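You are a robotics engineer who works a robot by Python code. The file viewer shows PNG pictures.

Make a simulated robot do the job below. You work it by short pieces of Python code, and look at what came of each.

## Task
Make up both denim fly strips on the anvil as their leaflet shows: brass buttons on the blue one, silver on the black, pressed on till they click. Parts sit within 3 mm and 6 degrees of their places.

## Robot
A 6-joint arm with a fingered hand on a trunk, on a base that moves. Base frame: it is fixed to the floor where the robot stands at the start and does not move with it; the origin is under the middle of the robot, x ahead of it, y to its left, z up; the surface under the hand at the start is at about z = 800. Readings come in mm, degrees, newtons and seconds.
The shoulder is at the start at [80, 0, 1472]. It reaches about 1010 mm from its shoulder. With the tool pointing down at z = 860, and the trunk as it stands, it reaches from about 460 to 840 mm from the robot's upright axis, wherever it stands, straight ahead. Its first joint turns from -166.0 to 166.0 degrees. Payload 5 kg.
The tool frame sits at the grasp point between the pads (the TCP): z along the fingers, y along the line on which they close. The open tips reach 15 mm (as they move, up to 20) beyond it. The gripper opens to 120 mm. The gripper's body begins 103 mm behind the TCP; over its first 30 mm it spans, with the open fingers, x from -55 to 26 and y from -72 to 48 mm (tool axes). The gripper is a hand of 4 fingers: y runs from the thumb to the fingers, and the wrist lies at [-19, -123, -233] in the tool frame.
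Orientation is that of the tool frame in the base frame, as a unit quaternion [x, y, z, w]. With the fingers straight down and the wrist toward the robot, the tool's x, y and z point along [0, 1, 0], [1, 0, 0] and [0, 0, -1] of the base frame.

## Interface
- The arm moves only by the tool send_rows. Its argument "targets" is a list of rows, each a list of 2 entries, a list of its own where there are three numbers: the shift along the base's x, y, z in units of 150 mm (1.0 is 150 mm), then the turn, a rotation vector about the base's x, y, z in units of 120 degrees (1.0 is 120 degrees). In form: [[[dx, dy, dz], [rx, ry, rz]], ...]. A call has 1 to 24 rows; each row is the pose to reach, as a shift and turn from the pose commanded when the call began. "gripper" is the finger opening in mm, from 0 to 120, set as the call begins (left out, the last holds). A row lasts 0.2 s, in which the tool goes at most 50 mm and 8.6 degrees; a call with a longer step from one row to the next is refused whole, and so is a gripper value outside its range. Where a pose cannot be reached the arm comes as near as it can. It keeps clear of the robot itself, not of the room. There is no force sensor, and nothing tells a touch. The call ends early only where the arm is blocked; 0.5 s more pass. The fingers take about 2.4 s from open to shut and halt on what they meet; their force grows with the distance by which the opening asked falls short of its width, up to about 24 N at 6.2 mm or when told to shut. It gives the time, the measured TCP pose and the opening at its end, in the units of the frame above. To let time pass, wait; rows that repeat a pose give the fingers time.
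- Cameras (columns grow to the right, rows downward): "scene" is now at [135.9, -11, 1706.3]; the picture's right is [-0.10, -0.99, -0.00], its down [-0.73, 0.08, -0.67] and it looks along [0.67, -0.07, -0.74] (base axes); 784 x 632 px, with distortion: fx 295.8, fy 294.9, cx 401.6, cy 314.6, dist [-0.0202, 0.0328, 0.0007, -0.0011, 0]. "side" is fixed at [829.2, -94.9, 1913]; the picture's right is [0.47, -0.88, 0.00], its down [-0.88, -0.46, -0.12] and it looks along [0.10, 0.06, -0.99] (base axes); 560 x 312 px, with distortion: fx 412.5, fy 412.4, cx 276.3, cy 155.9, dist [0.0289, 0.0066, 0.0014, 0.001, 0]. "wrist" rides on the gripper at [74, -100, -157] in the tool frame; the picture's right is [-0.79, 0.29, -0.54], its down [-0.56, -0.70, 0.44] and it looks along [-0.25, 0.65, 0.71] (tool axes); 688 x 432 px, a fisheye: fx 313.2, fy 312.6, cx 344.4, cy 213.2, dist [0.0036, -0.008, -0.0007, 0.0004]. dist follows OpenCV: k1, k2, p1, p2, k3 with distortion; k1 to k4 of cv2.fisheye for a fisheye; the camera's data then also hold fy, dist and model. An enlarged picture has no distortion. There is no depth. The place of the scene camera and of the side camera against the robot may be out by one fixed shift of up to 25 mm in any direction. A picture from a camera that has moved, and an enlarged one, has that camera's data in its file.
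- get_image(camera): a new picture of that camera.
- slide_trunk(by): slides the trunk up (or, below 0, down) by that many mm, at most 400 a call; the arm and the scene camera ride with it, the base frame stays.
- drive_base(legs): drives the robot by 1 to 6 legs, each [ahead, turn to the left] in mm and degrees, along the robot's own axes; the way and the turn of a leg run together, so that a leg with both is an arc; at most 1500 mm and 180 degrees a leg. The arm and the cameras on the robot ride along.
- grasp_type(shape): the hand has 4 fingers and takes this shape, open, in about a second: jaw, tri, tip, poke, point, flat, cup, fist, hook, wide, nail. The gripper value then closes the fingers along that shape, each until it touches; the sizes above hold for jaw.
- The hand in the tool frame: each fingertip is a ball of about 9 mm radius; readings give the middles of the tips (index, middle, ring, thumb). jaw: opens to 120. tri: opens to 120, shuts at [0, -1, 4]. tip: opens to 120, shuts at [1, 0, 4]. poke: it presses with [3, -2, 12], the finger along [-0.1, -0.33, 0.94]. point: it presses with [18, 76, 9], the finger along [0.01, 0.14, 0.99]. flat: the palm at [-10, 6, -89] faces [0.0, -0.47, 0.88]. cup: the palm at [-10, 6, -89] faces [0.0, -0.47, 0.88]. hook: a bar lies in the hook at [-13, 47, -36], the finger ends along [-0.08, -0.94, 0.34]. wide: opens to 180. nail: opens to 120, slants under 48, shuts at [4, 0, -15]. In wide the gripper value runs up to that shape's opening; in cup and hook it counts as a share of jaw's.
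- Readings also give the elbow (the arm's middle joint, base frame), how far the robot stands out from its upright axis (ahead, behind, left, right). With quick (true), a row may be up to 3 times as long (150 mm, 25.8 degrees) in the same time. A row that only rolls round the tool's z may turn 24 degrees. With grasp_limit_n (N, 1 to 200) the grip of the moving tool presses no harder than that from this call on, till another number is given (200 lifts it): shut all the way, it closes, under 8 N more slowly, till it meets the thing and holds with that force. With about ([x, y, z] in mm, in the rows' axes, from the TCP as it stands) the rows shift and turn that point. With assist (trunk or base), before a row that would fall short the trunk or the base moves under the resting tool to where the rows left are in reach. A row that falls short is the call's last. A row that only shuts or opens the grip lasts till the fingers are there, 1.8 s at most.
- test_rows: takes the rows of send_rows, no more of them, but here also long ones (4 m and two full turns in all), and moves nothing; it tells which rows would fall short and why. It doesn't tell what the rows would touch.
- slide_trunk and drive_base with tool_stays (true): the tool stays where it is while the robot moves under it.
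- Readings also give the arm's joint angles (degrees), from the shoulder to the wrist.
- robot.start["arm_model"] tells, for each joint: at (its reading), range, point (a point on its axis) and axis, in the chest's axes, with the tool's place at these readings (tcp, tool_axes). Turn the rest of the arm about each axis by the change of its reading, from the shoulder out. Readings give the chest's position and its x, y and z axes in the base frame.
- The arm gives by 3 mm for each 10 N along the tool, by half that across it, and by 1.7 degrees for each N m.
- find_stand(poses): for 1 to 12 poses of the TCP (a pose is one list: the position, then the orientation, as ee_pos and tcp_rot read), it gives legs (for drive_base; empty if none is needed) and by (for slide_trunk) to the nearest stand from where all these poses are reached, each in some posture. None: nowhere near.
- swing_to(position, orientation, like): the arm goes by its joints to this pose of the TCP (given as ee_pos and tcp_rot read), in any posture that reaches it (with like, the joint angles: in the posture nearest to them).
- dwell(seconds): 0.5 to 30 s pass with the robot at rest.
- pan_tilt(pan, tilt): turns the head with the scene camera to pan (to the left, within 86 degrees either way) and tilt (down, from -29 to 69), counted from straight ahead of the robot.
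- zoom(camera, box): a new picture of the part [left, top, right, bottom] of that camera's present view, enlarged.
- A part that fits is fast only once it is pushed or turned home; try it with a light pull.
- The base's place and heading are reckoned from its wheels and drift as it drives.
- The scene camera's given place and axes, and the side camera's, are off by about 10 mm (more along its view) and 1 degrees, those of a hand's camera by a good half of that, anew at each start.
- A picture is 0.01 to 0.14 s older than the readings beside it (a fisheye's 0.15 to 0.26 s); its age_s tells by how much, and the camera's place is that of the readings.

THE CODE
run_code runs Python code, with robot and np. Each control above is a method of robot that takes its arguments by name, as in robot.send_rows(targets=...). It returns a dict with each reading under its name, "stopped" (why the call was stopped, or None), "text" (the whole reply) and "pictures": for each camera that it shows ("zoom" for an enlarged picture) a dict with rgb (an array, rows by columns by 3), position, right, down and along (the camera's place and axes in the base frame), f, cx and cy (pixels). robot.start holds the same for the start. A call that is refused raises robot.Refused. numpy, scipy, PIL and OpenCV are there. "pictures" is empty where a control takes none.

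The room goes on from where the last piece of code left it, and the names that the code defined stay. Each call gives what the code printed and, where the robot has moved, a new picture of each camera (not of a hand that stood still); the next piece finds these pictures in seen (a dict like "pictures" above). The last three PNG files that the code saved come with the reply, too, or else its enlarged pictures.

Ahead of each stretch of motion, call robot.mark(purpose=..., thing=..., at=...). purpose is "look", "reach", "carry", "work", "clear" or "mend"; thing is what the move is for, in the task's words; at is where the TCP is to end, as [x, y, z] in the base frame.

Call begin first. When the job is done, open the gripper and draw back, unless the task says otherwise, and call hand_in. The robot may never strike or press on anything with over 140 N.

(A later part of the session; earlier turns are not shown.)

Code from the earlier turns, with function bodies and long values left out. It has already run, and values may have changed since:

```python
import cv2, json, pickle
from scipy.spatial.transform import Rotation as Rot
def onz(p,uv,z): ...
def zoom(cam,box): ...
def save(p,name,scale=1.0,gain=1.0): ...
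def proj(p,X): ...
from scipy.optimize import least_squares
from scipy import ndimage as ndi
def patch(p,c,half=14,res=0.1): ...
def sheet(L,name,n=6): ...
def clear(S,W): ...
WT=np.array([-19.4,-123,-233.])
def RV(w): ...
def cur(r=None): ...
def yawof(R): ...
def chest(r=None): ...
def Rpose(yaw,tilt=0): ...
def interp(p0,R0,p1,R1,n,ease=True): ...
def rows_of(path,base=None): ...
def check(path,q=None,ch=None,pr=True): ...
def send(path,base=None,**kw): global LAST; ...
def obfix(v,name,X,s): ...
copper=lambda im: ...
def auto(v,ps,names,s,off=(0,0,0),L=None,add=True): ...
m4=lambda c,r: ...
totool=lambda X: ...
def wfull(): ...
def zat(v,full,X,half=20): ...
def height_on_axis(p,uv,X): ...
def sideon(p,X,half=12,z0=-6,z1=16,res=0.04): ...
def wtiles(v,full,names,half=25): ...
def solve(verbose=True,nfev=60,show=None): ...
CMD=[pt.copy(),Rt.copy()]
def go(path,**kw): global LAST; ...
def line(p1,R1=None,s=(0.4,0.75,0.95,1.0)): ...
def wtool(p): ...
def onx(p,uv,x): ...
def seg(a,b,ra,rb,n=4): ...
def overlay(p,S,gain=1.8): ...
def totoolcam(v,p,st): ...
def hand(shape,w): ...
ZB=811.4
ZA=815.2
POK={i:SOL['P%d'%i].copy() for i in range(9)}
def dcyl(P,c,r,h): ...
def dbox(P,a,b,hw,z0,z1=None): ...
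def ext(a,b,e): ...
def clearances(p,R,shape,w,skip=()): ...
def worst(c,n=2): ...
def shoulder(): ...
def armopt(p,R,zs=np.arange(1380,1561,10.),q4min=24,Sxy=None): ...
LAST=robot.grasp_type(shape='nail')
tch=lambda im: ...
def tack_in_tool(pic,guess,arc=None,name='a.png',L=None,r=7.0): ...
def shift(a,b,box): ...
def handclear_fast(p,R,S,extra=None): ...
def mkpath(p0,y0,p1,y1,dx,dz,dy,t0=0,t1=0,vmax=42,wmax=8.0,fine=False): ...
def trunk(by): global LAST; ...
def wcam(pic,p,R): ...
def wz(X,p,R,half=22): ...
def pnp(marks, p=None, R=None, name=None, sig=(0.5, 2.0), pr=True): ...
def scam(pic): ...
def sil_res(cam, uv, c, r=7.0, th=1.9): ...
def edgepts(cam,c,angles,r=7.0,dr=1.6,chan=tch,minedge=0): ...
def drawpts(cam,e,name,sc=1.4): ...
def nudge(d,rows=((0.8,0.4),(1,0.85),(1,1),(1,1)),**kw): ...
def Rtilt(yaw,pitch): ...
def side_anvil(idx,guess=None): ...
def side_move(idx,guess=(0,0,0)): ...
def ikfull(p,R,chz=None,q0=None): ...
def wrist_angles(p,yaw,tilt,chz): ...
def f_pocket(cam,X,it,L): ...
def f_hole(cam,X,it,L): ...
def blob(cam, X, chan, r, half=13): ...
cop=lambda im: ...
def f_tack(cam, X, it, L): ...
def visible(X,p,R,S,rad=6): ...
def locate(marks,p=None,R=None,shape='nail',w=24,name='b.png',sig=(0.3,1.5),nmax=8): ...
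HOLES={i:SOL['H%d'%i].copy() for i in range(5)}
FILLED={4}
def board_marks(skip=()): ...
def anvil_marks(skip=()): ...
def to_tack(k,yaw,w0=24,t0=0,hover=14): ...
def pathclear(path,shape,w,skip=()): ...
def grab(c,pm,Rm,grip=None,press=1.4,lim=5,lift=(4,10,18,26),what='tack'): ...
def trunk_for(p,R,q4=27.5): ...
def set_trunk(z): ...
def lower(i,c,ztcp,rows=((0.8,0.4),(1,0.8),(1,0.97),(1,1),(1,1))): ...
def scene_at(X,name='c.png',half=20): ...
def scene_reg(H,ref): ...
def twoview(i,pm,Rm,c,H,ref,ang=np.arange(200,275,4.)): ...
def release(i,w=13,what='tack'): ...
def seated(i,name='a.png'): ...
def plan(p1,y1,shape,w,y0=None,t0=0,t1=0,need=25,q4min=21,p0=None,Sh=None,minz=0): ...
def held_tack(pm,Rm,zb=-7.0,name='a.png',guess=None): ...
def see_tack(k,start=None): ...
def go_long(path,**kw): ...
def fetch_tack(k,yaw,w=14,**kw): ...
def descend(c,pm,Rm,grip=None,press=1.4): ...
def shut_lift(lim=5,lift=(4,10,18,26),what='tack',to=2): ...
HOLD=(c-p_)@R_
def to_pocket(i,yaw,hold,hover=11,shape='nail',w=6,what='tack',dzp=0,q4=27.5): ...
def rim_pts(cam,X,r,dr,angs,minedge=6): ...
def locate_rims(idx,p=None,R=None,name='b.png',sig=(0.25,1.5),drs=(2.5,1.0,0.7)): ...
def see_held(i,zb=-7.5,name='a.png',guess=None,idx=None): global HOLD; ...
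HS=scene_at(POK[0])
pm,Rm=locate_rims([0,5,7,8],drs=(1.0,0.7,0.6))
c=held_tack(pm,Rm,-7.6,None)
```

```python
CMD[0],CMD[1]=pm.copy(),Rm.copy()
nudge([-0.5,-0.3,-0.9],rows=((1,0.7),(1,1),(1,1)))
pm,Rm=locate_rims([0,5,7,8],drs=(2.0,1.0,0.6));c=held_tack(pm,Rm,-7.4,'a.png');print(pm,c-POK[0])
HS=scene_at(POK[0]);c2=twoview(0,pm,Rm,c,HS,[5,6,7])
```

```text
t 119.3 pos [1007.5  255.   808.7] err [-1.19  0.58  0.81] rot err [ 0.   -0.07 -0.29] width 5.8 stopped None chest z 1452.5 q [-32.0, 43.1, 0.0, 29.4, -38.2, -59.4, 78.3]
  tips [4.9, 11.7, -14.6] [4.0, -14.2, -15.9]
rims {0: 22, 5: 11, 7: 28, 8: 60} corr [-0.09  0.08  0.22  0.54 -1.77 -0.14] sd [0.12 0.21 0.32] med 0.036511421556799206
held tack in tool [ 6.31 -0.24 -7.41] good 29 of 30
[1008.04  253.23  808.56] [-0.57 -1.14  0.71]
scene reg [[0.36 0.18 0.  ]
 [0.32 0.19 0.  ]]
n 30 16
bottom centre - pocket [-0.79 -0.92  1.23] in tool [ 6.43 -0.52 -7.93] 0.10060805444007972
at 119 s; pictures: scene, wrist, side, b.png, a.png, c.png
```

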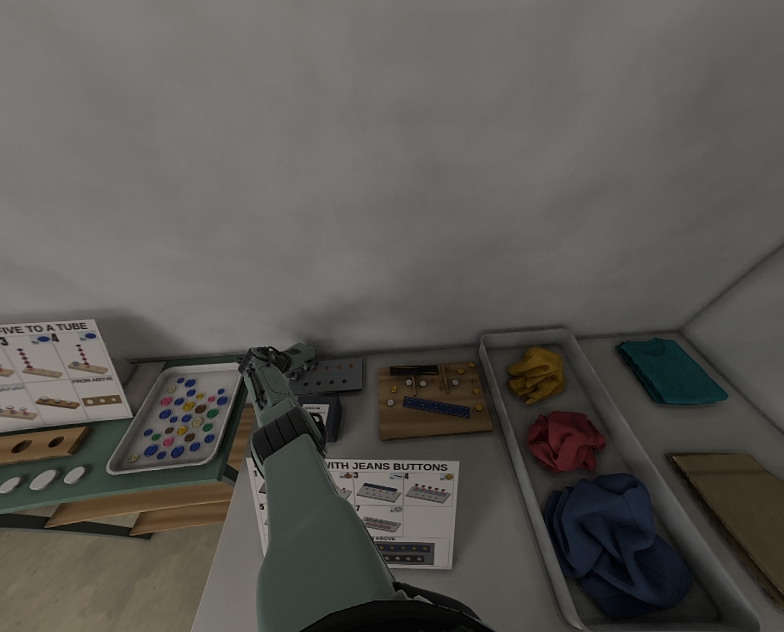

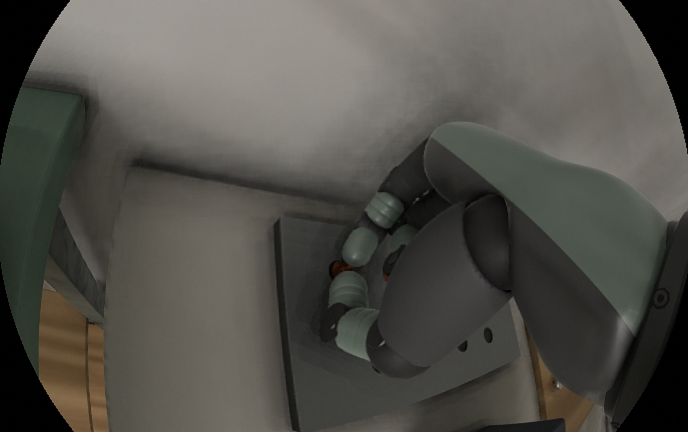

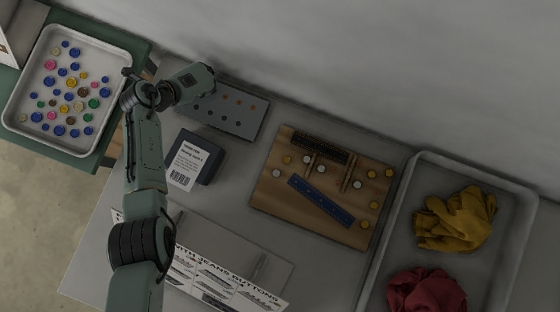

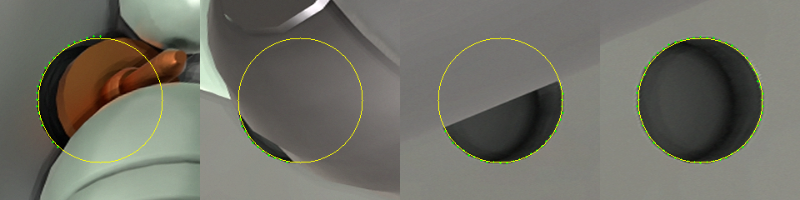

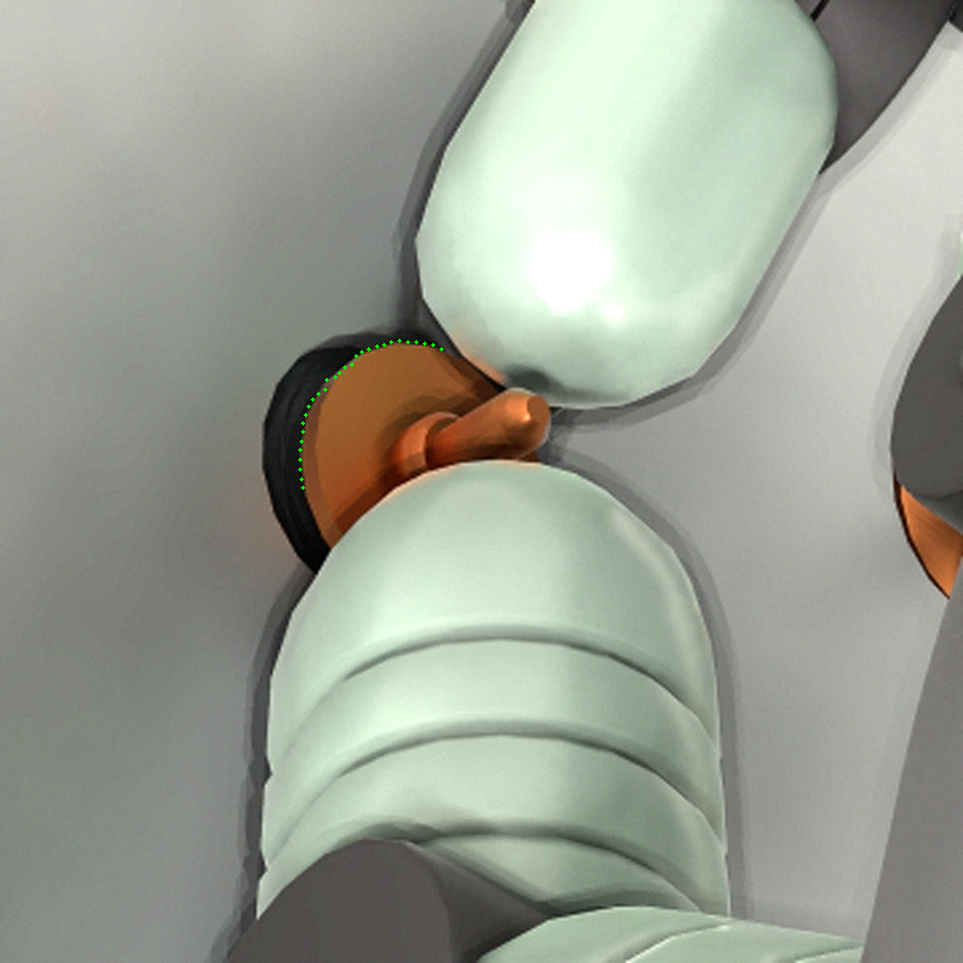

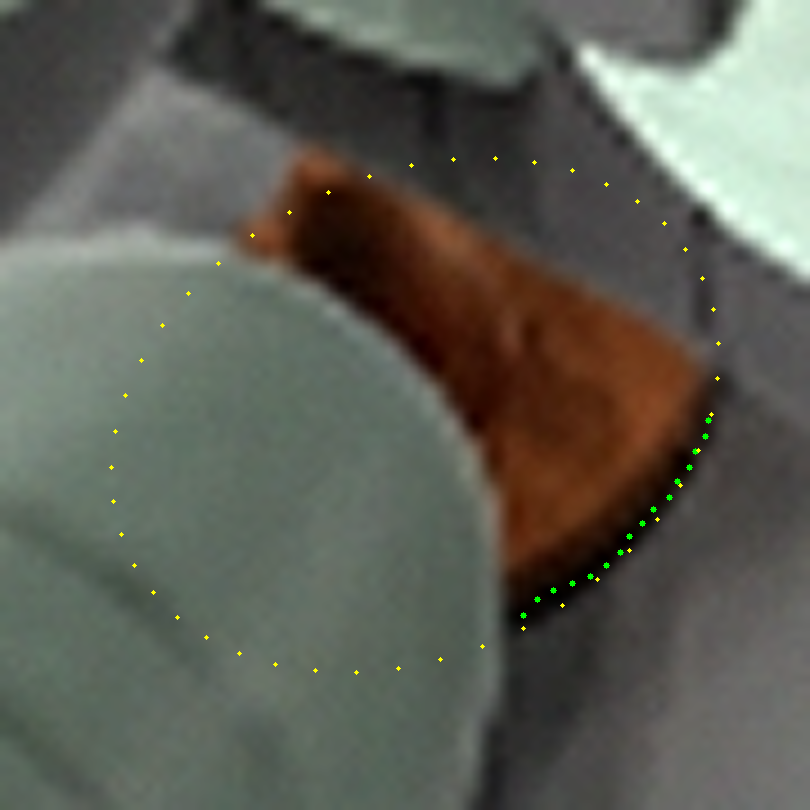

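```python
CMD[0],CMD[1]=pm.copy(),Rm.copy()
nudge([0.5,0.8,-0.6],rows=((1,0.7),(1,1),(1,1)))
pm,Rm=locate_rims([0,5,7,8],drs=(2.0,1.0,0.6));c=held_tack(pm,Rm,-7.6,'a.png');print(pm,c-POK[0])
HS=scene_at(POK[0]);c2=twoview(0,pm,Rm,c,HS,[5,6,7])
save(zoom('side',[90,170,230,290]),'b.png',1.2,1.3)
```

```text
t 120.0 pos [1007.9  256.7  808. ] err [-0.64  2.67  0.04] rot err [ 0.09 -0.08 -0.22] width 5.8 stopped None chest z 1452.5 q [-32.1, 43.6, 0.0, 28.2, -38.5, -58.9, 78.9]
  tips [4.9, 11.7, -14.6] [4.0, -14.2, -15.9]
rims {0: 14, 5: 5, 7: 32, 8: 60} corr [ 0.01  0.06  0.27  0.49 -1.96  0.04] sd [0.15 0.25 0.38] med 0.037825057272748985
held tack in tool [ 6.42 -0.4  -7.6 ] good 28 of 30
[1008.39  254.74  808.04] [-0.33  0.52  0.39]
scene reg [[0.37 0.19 0.  ]
 [0.35 0.17 0.  ]]
n 30 15
bottom centre - pocket [-0.34  0.41  0.39] in tool [ 6.31 -0.36 -7.6 ] 0.08970763963891949
at 120 s; pictures: scene, wrist, side, a.png, c.png, b.png
```

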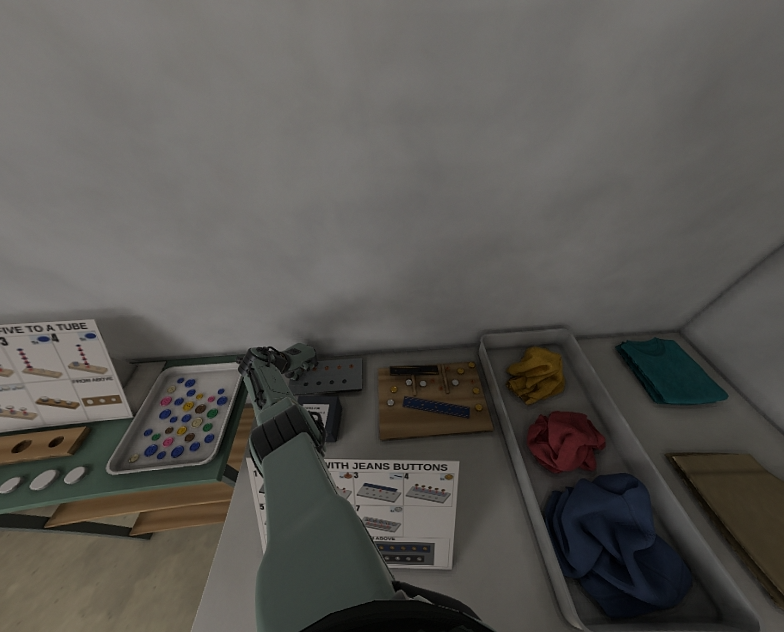

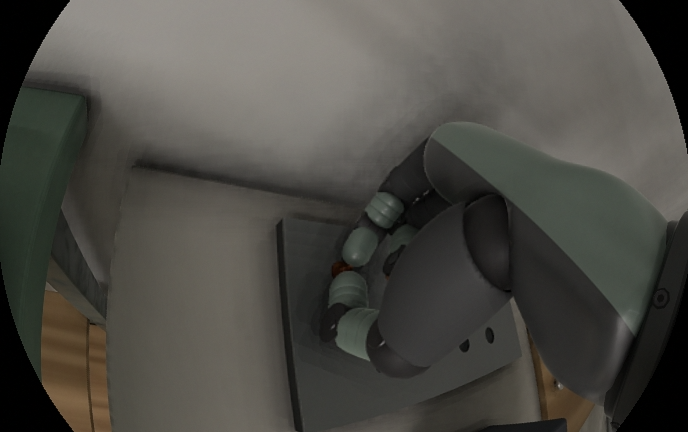

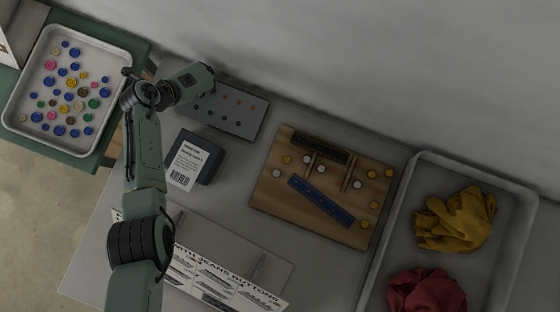

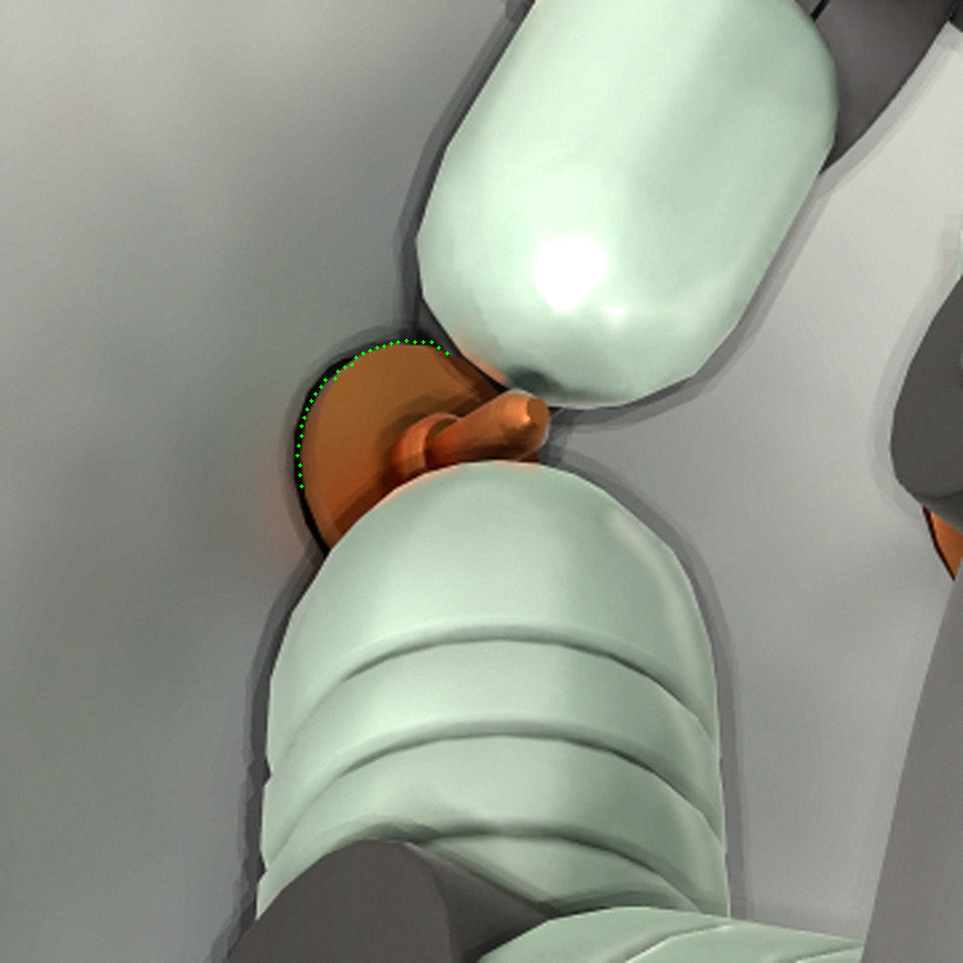

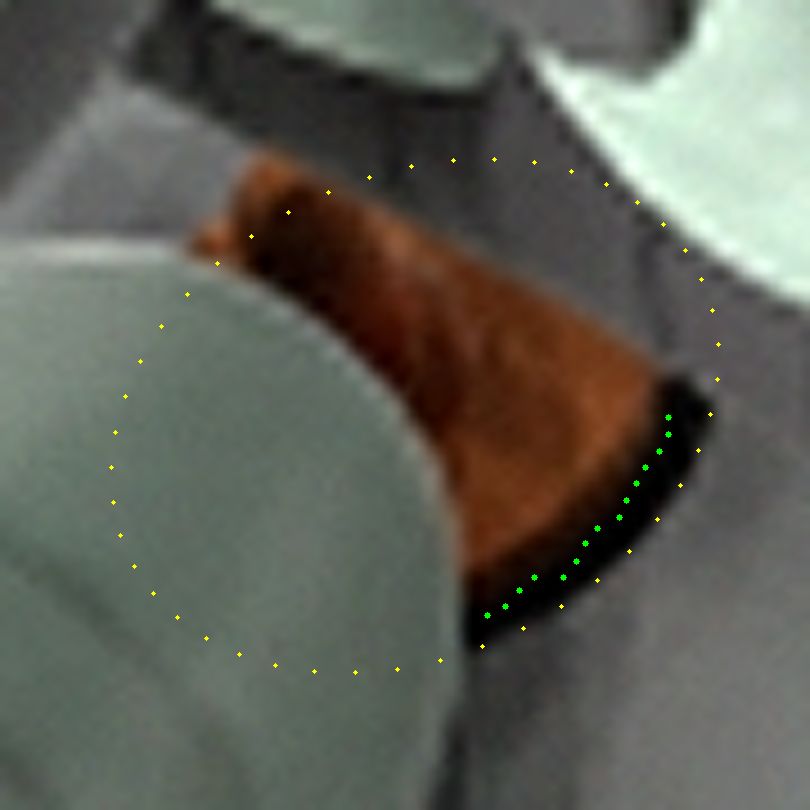

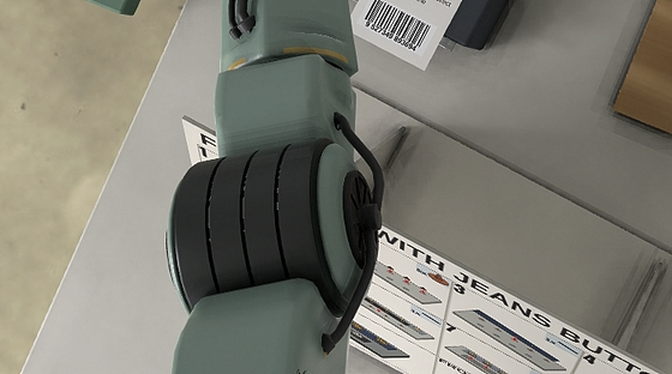

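```python
release(0,14)
pic=zoom('wrist',[320,245,375,300]);save(pic,'a.png',1.0,2.0)
HS=scene_at(POK[0])
```

```text
t 121.6 pos [1007.8  256.7  808.1] err [-0.74  2.67  0.14] rot err [ 0.09 -0.08 -0.22] width 15.1 stopped None chest z 1452.5 q [-32.1, 43.6, 0.0, 28.2, -38.5, -58.9, 78.9]
  tips [3.8, 17.4, -13.2] [3.4, -18.5, -16.3]
at 122 s; pictures: scene, wrist, side, a.png, c.png
```

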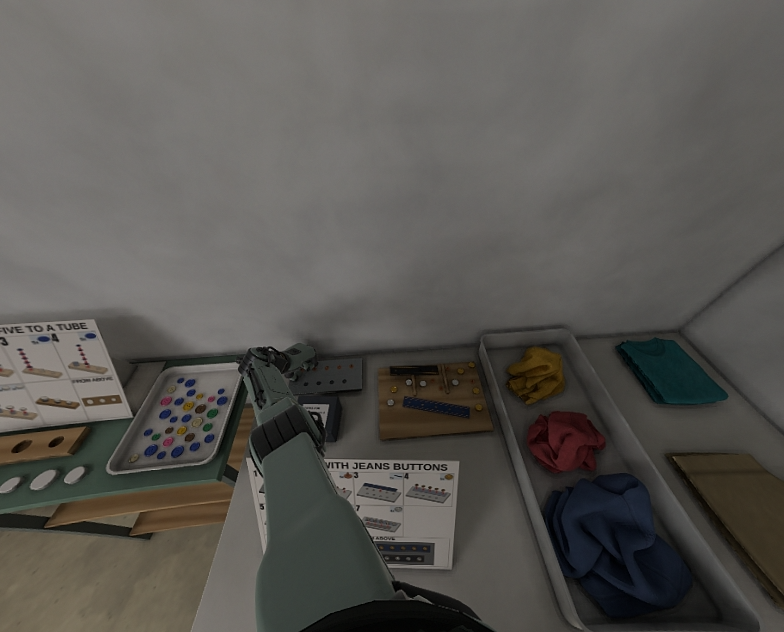

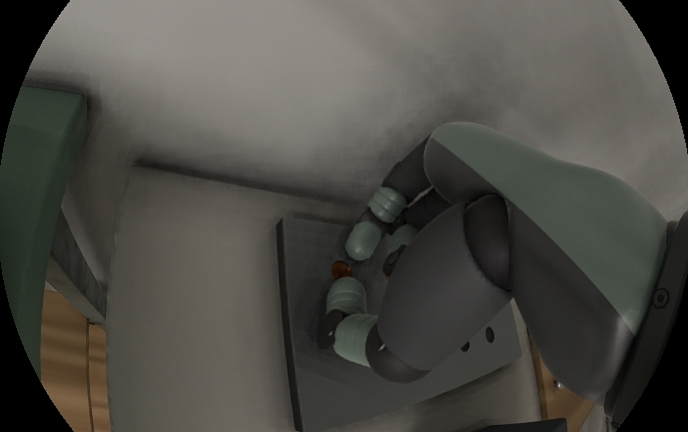

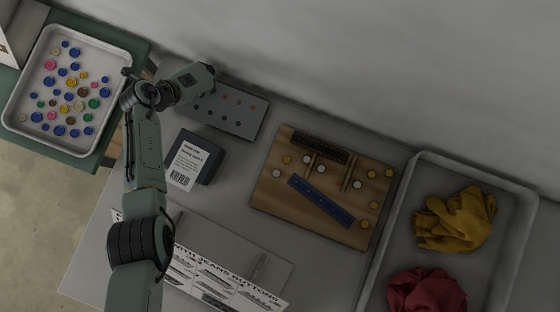

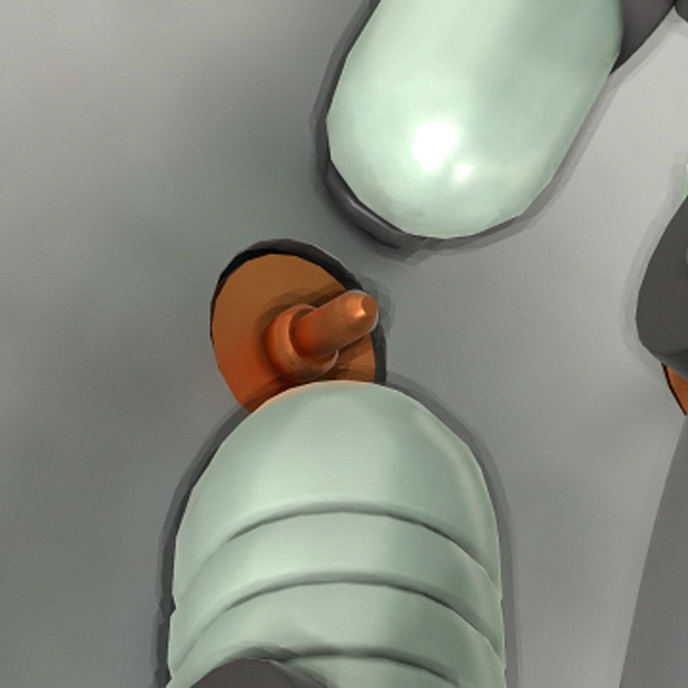

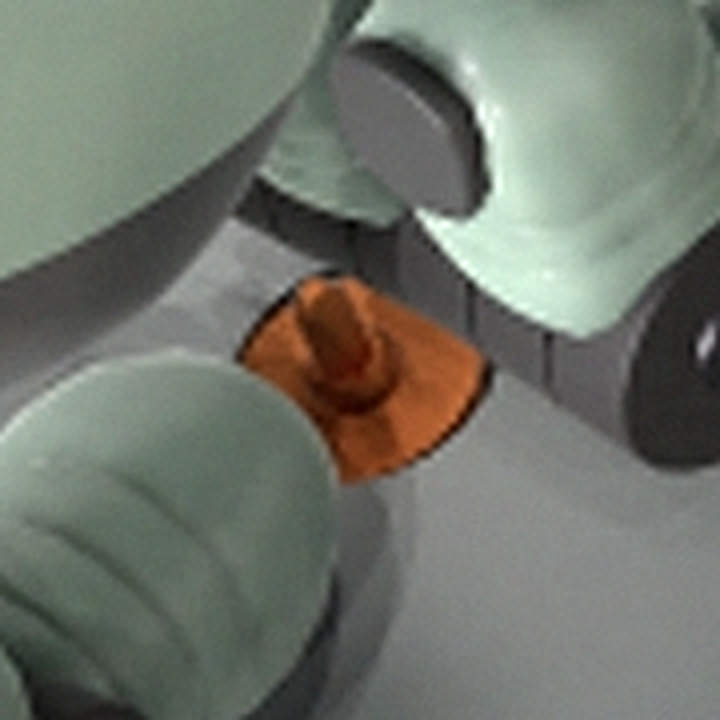

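```python
FILLED.add(0)
set_trunk(1558.5)
pm,Rm=locate_rims([0,1,2,3,4,5,6,7,8],sig=(0.3,2.0),drs=(3.5,1.2,0.7))
L=[]
for i in range(5):
    q=wz(POK[i],pm,Rm,14);cam=wcam(q,pm,Rm);im=np.clip(q['rgb']*1.8,0,255).astype(np.uint8).copy()
    for z in (0,9.3):
        u=proj(cam,POK[i]+[0,0,z])[0];cv2.drawMarker(im,(int(u[0]),int(u[1])),(0,255,0),cv2.MARKER_CROSS,25,2)
    L.append(cv2.resize(im,(200,200),interpolation=cv2.INTER_AREA))
sheet(L,'a.png',5)
H=scene_at(POK[3],half=30)
```

```text
trunk 105.9 pos [1007.6, 255.8, 912.8] err [-0.94  1.77 -1.06] chest z 1558.4 q [-32.1, 44.0, 0.0, 27.2, -38.7, -58.5, 79.3] None
rims {0: 39, 1: 41, 2: 6, 5: 60, 6: 46} corr [-0.17  0.12  0.21 -0.19 -1.39 -0.7 ] sd [0.3  0.22 0.28] med 0.03410533751051492
at 123 s; pictures: scene, wrist, side, b.png, a.png, c.png
```

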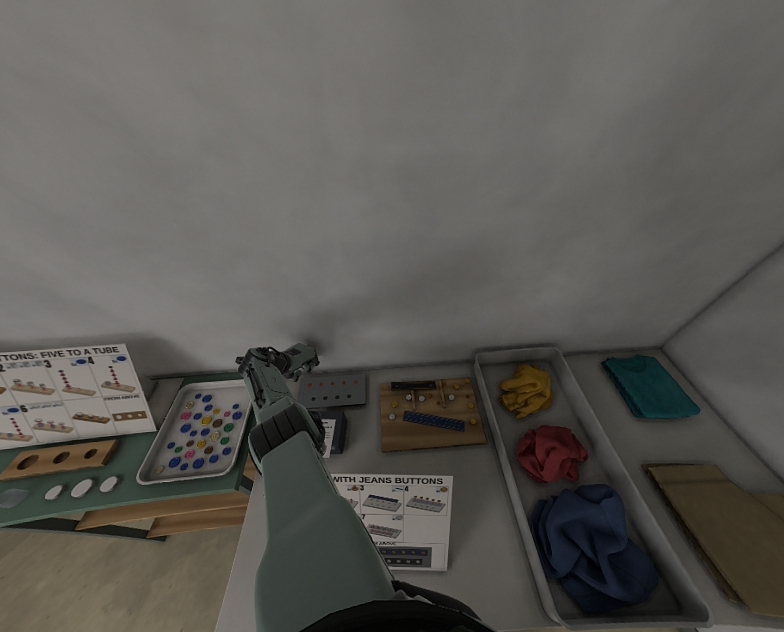

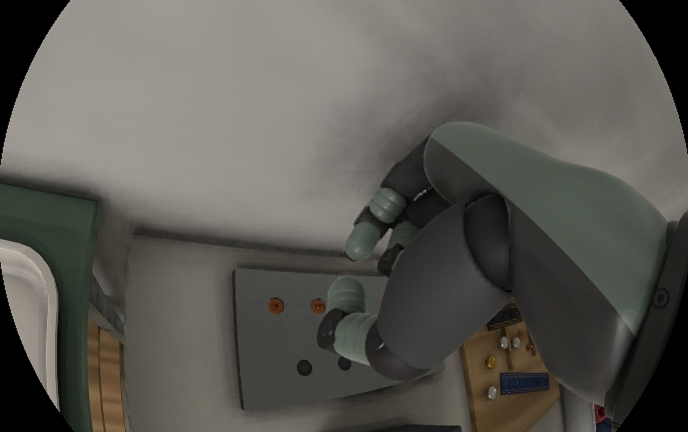

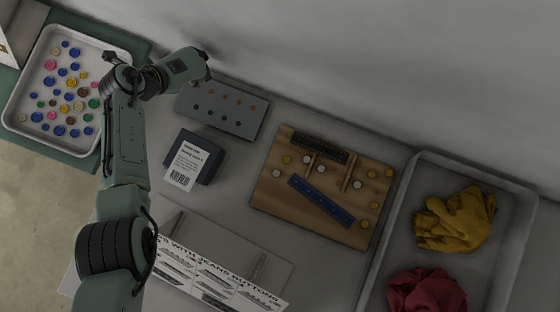

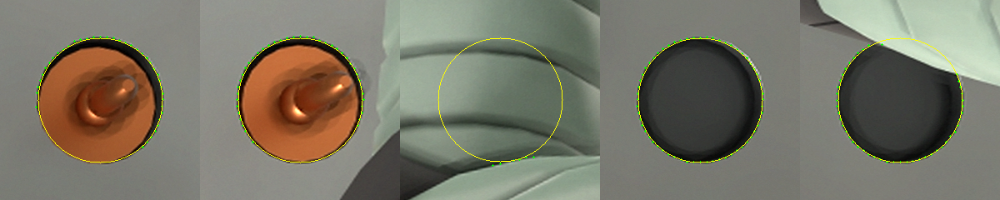

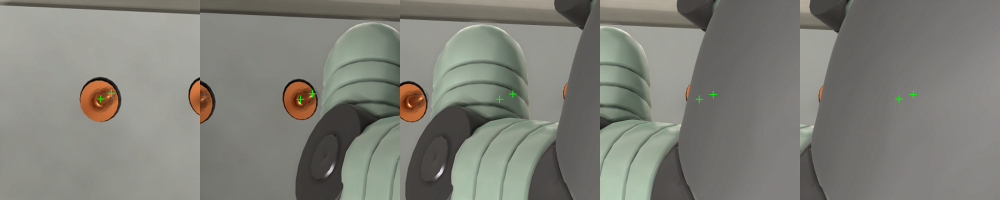

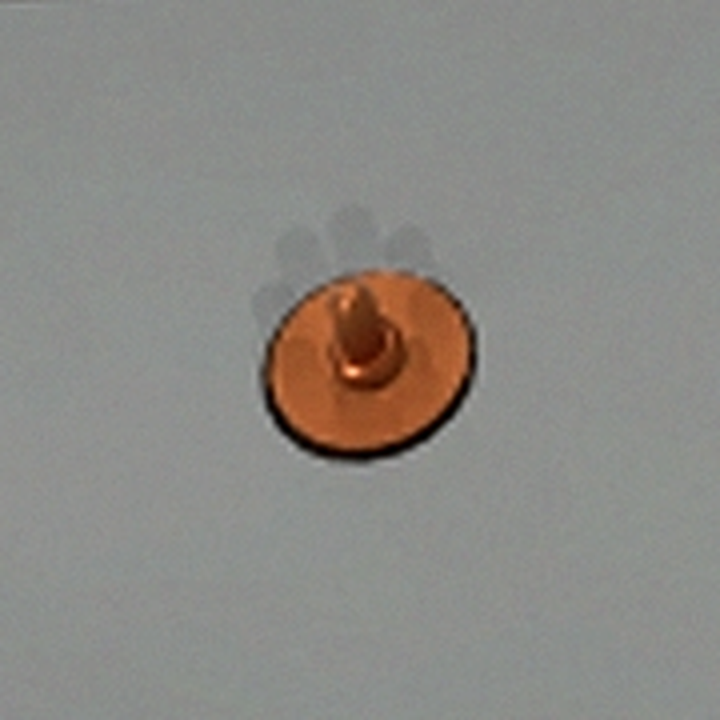

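```python
SF=robot.get_image(camera='scene')['pictures']['scene'];L=[]
for i in range(5):
    u=proj(scam(SF),POK[i])[0];H=zoom('scene',[u[0]-20,u[1]-16,u[0]+20,u[1]+16]);cam=scam(H);v=proj(cam,POK[i])[0].astype(int)
    im=np.clip(H['rgb']*2.0,0,255).astype(np.uint8)[v[1]-40:v[1]+40,v[0]-40:v[0]+40];L.append(cv2.resize(im,(200,200),interpolation=cv2.INTER_CUBIC))
sheet(L,'a.png',5)
save(zoom('scene',[330,470,460,575]),'b.png',1.4,1.4)
save(zoom('side',[245,120,400,260]),'c.png',2.0,1.5)
```

```text
at 123 s; pictures: a.png, b.png, c.png
```

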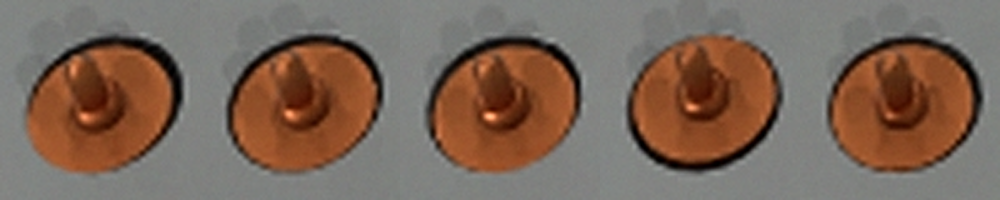

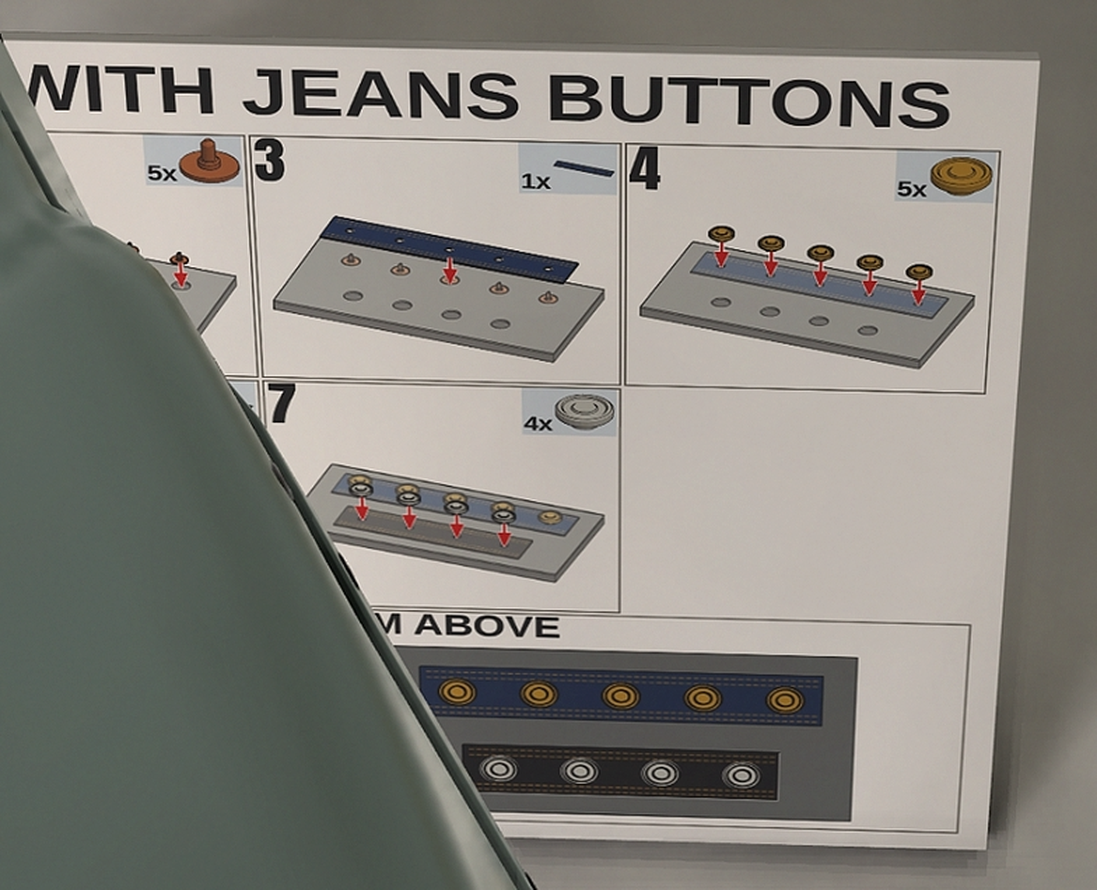

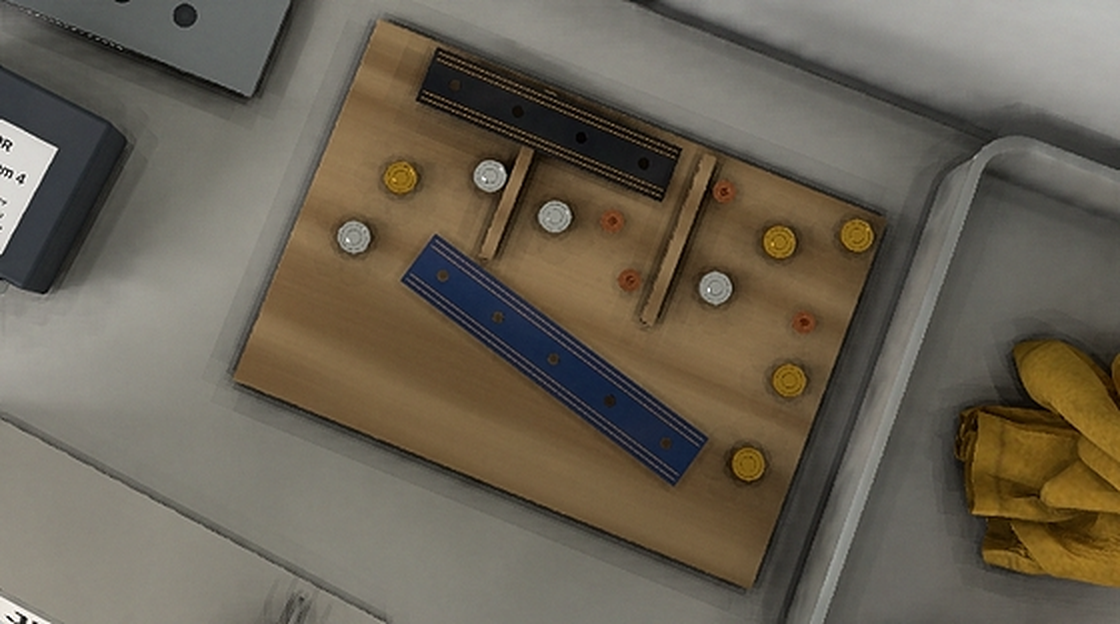

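```python
SD=HOLES[0]-HOLES[4];SD/=np.linalg.norm(SD);YB=np.degrees(np.arctan2(SD[1],SD[0]))-90;print('normal yaw',YB)
CB=HOLES[2].copy();CB[2]=ZB
GS=np.array([3.9,-1.2,-6.8])
for yaw in (YB,YB+180,YB-180):
  for off in (-20,0,20):
    R=Rpose(yaw);p=CB+SD*off-R@GS
    print('yaw %.1f off %d'%(yaw,off),worst(clearances(p,R,'nail',36,skip=('blue',)),4),armopt(p,R))
    for chz in (1400,1440,1480,1558):
        a=clear(np.array([*shoulder()[:2],chz]),p+R@WT)
        if a[0]>-900: print('    ',chz,'arm %.0f'%a[0],wrist_angles(p,yaw,0,chz))
print(shoulder(),chest())
```

```text
normal yaw -8.39639347867994
yaw -8.4 off -20 rib2 -2 T8 9 S3 33 T7 42 (-51, 1540, 80)
     1400 arm -52 (array([ 24.,  -1.,   0., 105.,   5., -67.,  -8.]), np.float64(0.0))
     1440 arm -53 (array([ 24.,  -2.,   0.,  99.,   5., -61.,  -9.]), np.float64(0.0))
     1480 arm -52 (array([ 24.,  -1.,   0.,  92.,   6., -54., -10.]), np.float64(0.0))
     1558 arm -53 (array([ 24.,   1.,   0.,  76.,   7., -40., -12.]), np.float64(0.0))
yaw -8.4 off 0 T8 8 rib2 15 T7 31 S2 34 (-51, 1550, 78)
     1400 arm -52 (array([ 21.,  -1.,   0., 106.,   3., -67.,  -5.]), np.float64(0.0))
     1440 arm -54 (array([ 21.,  -2.,   0.,  99.,   3., -61.,  -5.]), np.float64(0.0))
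     1480 arm -53 (array([ 21.,  -2.,   0.,  92.,   3., -54.,  -6.]), np.float64(0.0))
     1558 arm -52 (array([ 21.,   1.,   0.,  76.,   4., -40.,  -7.]), np.float64(0.0))
yaw -8.4 off 20 S2 17 T8 18 T7 25 rib2 29 (-50, 1560, 76)
     1400 arm -53 (array([ 18.,  -2.,   0., 106.,   1., -67.,  -2.]), np.float64(0.0))
     1440 arm -54 (array([ 18.,  -2.,   0.,  99.,   1., -60.,  -2.]), np.float64(0.0))
     1480 arm -55 (array([ 18.,  -2.,   0.,  92.,   1., -54.,  -2.]), np.float64(0.0))
     1558 arm -51 (array([ 18.,   1.,   0.,  76.,   1., -40.,  -2.]), np.float64(0.0))
yaw 171.6 off -20 rib2 3 T8 3 S3 32 T7 34 (41, 1460, 30)
     1400 arm -31 (array([  17.,   36.,    0.,   50.,   -0., -124., -180.]), np.float64(0.0))
     1440 arm 16 (array([  17.,   39.,    0.,   39.,   -0., -115., -180.]), np.float64(0.0))
yaw 171.6 off 0 T8 6 rib2 18 T7 25 S2 25 (43, 1460, 30)
     1400 arm -30 (array([  15.,   36.,    0.,   50.,    1., -124., -178.]), np.float64(0.0))
     1440 arm 18 (array([  15.,   39.,    0.,   39.,    1., -115., -178.]), np.float64(0.0))
yaw 171.6 off 20 S2 9 T8 20 T7 22 rib1 33 (46, 1460, 29)
     1400 arm -28 (array([  13.,   37.,    0.,   50.,    3., -124., -176.]), np.float64(0.0))
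     1440 arm 20 (array([  13.,   39.,    0.,   38.,    2., -114., -176.]), np.float64(0.0))
yaw -188.4 off -20 rib2 3 T8 3 S3 32 T7 34 (41, 1460, 30)
     1400 arm -31 (array([  17.,   36.,    0.,   50.,   -0., -124.,  180.]), np.float64(0.0))
     1440 arm 16 (array([  17.,   39.,    0.,   39.,   -0., -115.,  180.]), np.float64(0.0))
yaw -188.4 off 0 T8 6 rib2 18 T7 25 S2 25 (43, 1460, 30)
     1400 arm -30 (array([  15.,   36.,    0.,   50.,    1., -124.,  182.]), np.float64(0.0))
     1440 arm 18 (array([  15.,   39.,    0.,   39.,    1., -115.,  182.]), np.float64(0.0))
yaw -188.4 off 20 S2 9 T8 20 T7 22 rib1 33 (46, 1460, 29)
     1400 arm -28 (array([  13.,   37.,    0.,   50.,    3., -124.,  184.]), np.float64(0.0))
     1440 arm 20 (array([  13.,   39.,    0.,   38.,    2., -114.,  184.]), np.float64(0.0))
[ 413.53 -114.04 1558.38] (array([ 334.3, -125.1, 1558.4]), array([[ 0.99, -0.14,  0.  ],
       [ 0.14,  0.99,  0.  ],
       [-0.  , -0.  ,  1.  ]]))
at 123 s; pictures: none, as the robot has not moved
```

```python
def ikq(p,R,chz,yaw):
    q=None;W=p+R@WT;R0=Rpose(yaw);d=Rot.from_matrix(R0.T@R).as_rotvec()
    for k in np.linspace(0,1,14):
        Rk=Rpose(8+(yaw-8)*k)@Rot.from_rotvec(d*k).as_matrix();q,e=ikfull(W-Rk@WT,Rk,chz,q)
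    return q,e
for off in (0,6):
  for yaw in (161,163,165):
    R=Rpose(yaw);p=CB+SD*off-R@GS-4*Rpose(YB)[:,1]
    for chz in (1455,1465,1475):
        a=clear(np.array([*shoulder()[:2],chz]),p+R@WT);print(off,yaw,chz,'arm %.0f'%a[0],ikq(p,R,chz,yaw)[0].round(1),worst(clearances(p,R,'nail',38,skip=('blue',)),3))
print()
HS_=np.array([3.9,-0.6,-8.0])
for pitch in (-9,-11,-13,-15):
    R=Rtilt(6.9,pitch)
    for w in (28,34):
        S=hand('nail',w);rel=(S[:,:3]-HS_)@R.T;low=(rel[:,2]-S[:,3]);j=low.argmin()
        p=POK[2]+[0,0,-low.min()+0.5]-R@HS_
        print('pitch',pitch,'w',w,'strip centre height %.1f'%(-low.min()+0.5),'lowest',S[j].round(),worst(clearances(p,R,'nail',w),2),'arm',[round(float(clear(np.array([*shoulder()[:2],z]),p+R@WT)[0])) for z in (1500,1530,1558.5)],clear(shoulder(),p+R@WT)[1].round())
print({k:v for k,v in LAST.items() if k not in('pictures','text')})
```

```text
0 161 1455 arm 29 [  16.9   40.2    0.    33.7    6.4 -110.4 -169.7] T8 5 rib2 11 T7 30
0 161 1465 arm 45 [  16.9   42.     0.    28.4    6.3 -106.9 -170.1] T8 5 rib2 11 T7 30
0 161 1475 arm 70 [  16.9   45.1    0.    20.1    6.2 -101.7 -170.7] T8 5 rib2 11 T7 30
0 163 1455 arm 29 [  16.5   40.2    0.    33.8    5.4 -110.5 -171.3] T8 6 rib2 12 T7 30
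0 163 1465 arm 45 [  16.5   41.9    0.    28.5    5.3 -107.1 -171.7] T8 6 rib2 12 T7 30
0 163 1475 arm 70 [  16.5   45.     0.    20.3    5.2 -102.  -172.2] T8 6 rib2 12 T7 30
0 165 1455 arm 29 [  16.1   40.1    0.    33.9    4.4 -110.8 -173. ] T8 6 rib2 14 T7 29
0 165 1465 arm 45 [  16.1   41.8    0.    28.7    4.3 -107.3 -173.2] T8 6 rib2 14 T7 29
0 165 1475 arm 69 [  16.1   44.8    0.    20.7    4.2 -102.3 -173.6] T8 6 rib2 14 T7 29
6 161 1455 arm 30 [  16.3   40.2    0.    33.7    6.8 -110.3 -169.1] T8 7 rib2 16 T7 28
6 161 1465 arm 46 [  16.3   42.     0.    28.4    6.7 -106.8 -169.6] T8 7 rib2 16 T7 28
6 161 1475 arm 71 [  16.3   45.1    0.    20.2    6.5 -101.7 -170.2] T8 7 rib2 16 T7 28
6 163 1455 arm 30 [  15.9   40.2    0.    33.8    5.8 -110.5 -170.8] T8 8 rib2 17 T7 27
6 163 1465 arm 46 [  15.9   41.9    0.    28.5    5.7 -107.  -171.1] T8 8 rib2 17 T7 27
6 163 1475 arm 70 [  15.9   45.     0.    20.3    5.6 -101.9 -171.6] T8 8 rib2 17 T7 27
6 165 1455 arm 30 [  15.5   40.1    0.    33.9    4.8 -110.7 -172.4] T8 8 rib2 19 S2 26
6 165 1465 arm 46 [  15.5   41.8    0.    28.7    4.7 -107.2 -172.7] T8 8 rib2 19 S2 26
6 165 1475 arm 70 [  15.5   44.9    0.    20.6    4.6 -102.2 -173.1] T8 8 rib2 19 S2 26

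pitch -9 w 28 strip centre height 5.1 lowest [  5. -23. -17.  10.] wall -1 box 54 arm [-39, -9, 30] 26.0
pitch -9 w 34 strip centre height 5.6 lowest [  5. -26. -17.  10.] wall -3 box 52 arm [-39, -9, 30] 26.0
pitch -11 w 28 strip centre height 5.9 lowest [  5. -23. -17.  10.] wall 1 box 53 arm [-44, -15, 22] 27.0
pitch -11 w 34 strip centre height 6.5 lowest [  5. -26. -17.  10.] wall -1 box 51 arm [-44, -15, 22] 28.0
pitch -13 w 28 strip centre height 6.8 lowest [  5. -23. -17.  10.] wall 3 box 50 arm [-49, -21, 15] 28.0
pitch -13 w 34 strip centre height 7.4 lowest [  5. -26. -17.  10.] wall 1 box 49 arm [-49, -21, 15] 29.0
pitch -15 w 28 strip centre height 7.6 lowest [  5. -23. -17.  10.] wall 5 box 46 arm [-53, -26, 9] 28.0
pitch -15 w 34 strip centre height 8.4 lowest [  5. -26. -17.  10.] wall 3 box 46 arm [-53, -26, 8] 29.0
{'stopped': None, 'time': 123.5, 'ee_pos': [1007.6, 255.8, 912.8], 'tcp_rot': [0.83, 0.557, 0.0, 0.0], 'width': 14.4, 'shape': 'nail', 'fingertips': [[3.8, 17.4, -13.2], [-10.6, -4.3, -56.1], [-33.0, -9.6, -64.7], [2.8, -16.8, -16.9]], 'joint angles': [-32.1, 44.0, 0.0, 27.2, -38.7, -58.5, 79.3], 'elbow': [649.0, 84.5, 1295.3], 'trunk travel left (down, up)': [-837.0, 3.0], 'robot x, y, heading': [331.7, -124.9, 8.3], 'stands out': [787.0, 296.0, 427.0, 338.0], 'chest position': [334.3, -125.1, 1558.4], 'chest axes': [[0.9904, 0.1383, -0.0003], [-0.1383, 0.9904, -0.0002], [0.0002, 0.0002, 1.0]], 'head pan, tilt': [-5.8, 47.6]}
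at 123 s; pictures: none, as the robot has not moved
```

```python
YP=162.5;R=Rpose(YP);final=CB+SD*6-R@GS;drop=1558.5-1463
print(worst(clearances(final,R,'nail',38,skip=('blue',)),3),ikq(final,R,1463,YP)[0].round(1),ikq(final+[0,0,14],R,1463,YP)[0].round(1))
robot.mark(purpose='reach',thing='blue fly strip',at=final.tolist())
path=plan(final+[0,0,16+drop],YP,'nail',38,minz=0)
a=check(path,pr=True);pc=pathclear(path,'nail',38);print(len(path),a[0],pc)
print([round(float(clearances(p,R_,'nail',38)['wall'])) for p,R_ in path])
```

```text
T8 5 rib2 16 T7 24 [  16.    43.4    0.    26.     5.9 -105.9 -170.9] [  16.    40.7    0.    33.8    6.1 -111.  -170.3]
plan (dx,dz,dyaw) (0, 15, 0) short by 0 arm 26 hand 8 q4 29
[1006.  246.  915.] -19 [-31.  38.   0.  39. -36. -60.  71.] err 0.0 leaf 89 wrist-wall 188
[1003.  231.  918.] -12 [-29.  33.   0.  50. -32. -60.  60.] err 0.0 leaf 66 wrist-wall 197
[998. 213. 920.] -5 [-27.  28.   0.  58. -26. -58.  47.] err 0.0 leaf 50 wrist-wall 205
[993. 195. 922.] 3 [-24.  24.   0.  65. -20. -57.  35.] err 0.0 leaf 40 wrist-wall 212
[989. 177. 923.] 11 [-21.  21.   0.  70. -13. -56.  22.] err 0.0 leaf 33 wrist-wall 216
[984. 159. 925.] 18 [-17.  19.   0.  73.  -5. -55.   8.] err 0.0 leaf 29 wrist-wall 218
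[979. 141. 926.] 26 [-14.  17.   0.  76.   3. -56.  -5.] err 0.0 leaf 27 wrist-wall 218
[975. 123. 927.] 34 [-10.  16.   0.  77.  11. -58. -19.] err 0.0 leaf 26 wrist-wall 216
[970. 105. 928.] 41 [ -7.  16.   0.  77.  18. -61. -31.] err 0.0 leaf 25 wrist-wall 212
[965.  87. 929.] 49 [ -3.  17.   0.  77.  24. -65. -42.] err 0.0 leaf 26 wrist-wall 207
[961.  69. 929.] 56 [ -0.  17.   0.  76.  29. -69. -53.] err 0.0 leaf 27 wrist-wall 200
[956.  51. 930.] 64 [  3.  19.   0.  74.  32. -74. -63.] err 0.0 leaf 30 wrist-wall 192
[951.  33. 930.] 72 [  5.  20.   0.  72.  35. -79. -72.] err 0.0 leaf 33 wrist-wall 183
[947.  15. 930.] 79 [  7.  22.   0.  69.  36. -84. -81.] err 0.0 leaf 37 wrist-wall 174
[942.  -3. 930.] 87 [  9.  24.   0.  66.  37. -89. -89.] err 0.0 leaf 43 wrist-wall 164
[938. -21. 929.] 95 [ 11.  26.   0.  62.  37. -93. -97.] err 0.0 leaf 50 wrist-wall 155
[933. -39. 929.] 102 [  12.   29.    0.   58.   36.  -97. -105.] err 0.0 leaf 59 wrist-wall 145
[928. -57. 928.] 110 [  13.   31.    0.   54.   34. -101. -113.] err 0.0 leaf 69 wrist-wall 136
[924. -75. 927.] 118 [  14.   33.    0.   50.   31. -104. -122.] err 0.0 leaf 79 wrist-wall 128
[919. -93. 926.] 125 [  15.   35.    0.   46.   28. -106. -130.] err 0.0 leaf 90 wrist-wall 121
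[ 914. -111.  924.] 133 [  15.   37.    0.   43.   24. -108. -138.] err 0.0 leaf 100 wrist-wall 115
[ 910. -129.  923.] 140 [  15.   39.    0.   39.   20. -109. -147.] err 0.0 leaf 109 wrist-wall 111
[ 905. -147.  921.] 148 [  16.   40.    0.   37.   15. -110. -155.] err 0.0 leaf 115 wrist-wall 109
[ 900. -165.  919.] 156 [  16.   40.    0.   35.   11. -111. -163.] err 0.0 leaf 119 wrist-wall 108
[ 897. -177.  917.] 161 [  16.   40.    0.   35.    7. -112. -168.] err 0.0 leaf 119 wrist-wall 109
[ 896. -182.  916.] 162 [  16.   40.    0.   35.    6. -112. -170.] err 0.0 leaf 118 wrist-wall 109
26 25.357538792032756 (0, 'wall', -0.2)
[0, 4, 9, 15, 22, 31, 40, 50, 61, 66, 71, 77, 85, 93, 101, 107, 97, 88, 80, 73, 67, 63, 61, 60, 61, 61]
at 123 s; pictures: none, as the robot has not moved
```

```python
path=mkpath(CMD[0],yawof(CMD[1]),final+[0,0,16+drop],YP,0,15,0,wmax=8.4);print(len(path),pathclear(path,'nail',14))
go(path[:21]);go(path[21:],gripper=38)
set_trunk(1463)
pm,Rm=locate(board_marks(),w=38);print(pm-CMD[0],yawof(Rm))
save(zoom('wrist',[280,200,420,340]),'a.png',1.2,2.0)
```

```text
25 (0, 'wall', 7.4)
t 128.2 pos [ 910.  -125.7  921.8] err [-0.31  1.46 -0.98] rot err [0.06 0.15 0.11] width 14.4 stopped None chest z 1558.5 q [15.2, 38.8, 0.0, 38.7, 20.4, -108.9, -145.5]
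  tips [3.8, 17.4, -13.2] [2.8, -16.8, -16.9]
t 129.5 pos [ 895.2 -179.6  915.5] err [-1.07  2.02 -0.6 ] rot err [-0.16  0.02  0.09] width 36.6 stopped None chest z 1558.5 q [15.8, 40.3, 0.0, 35.0, 6.2, -111.8, -169.9]
  tips [3.3, 28.4, -13.2] [3.0, -28.1, -15.3]
trunk -95.5 pos [894.1, -179.6, 820.2] err [-2.17  2.02 -0.4 ] chest z 1462.8 q [15.8, 40.2, 0.0, 35.1, 6.2, -111.8, -169.8] None
locate n 6 of 6 corr [0.19 0.11 0.1  1.24 0.11 0.1 ] sd [0.1  0.09 0.19] rms 0.17
[-0.94  2.12 -0.3 ] 162.5309397465969
at 131 s; pictures: scene, wrist, side, b.png, a.png
```

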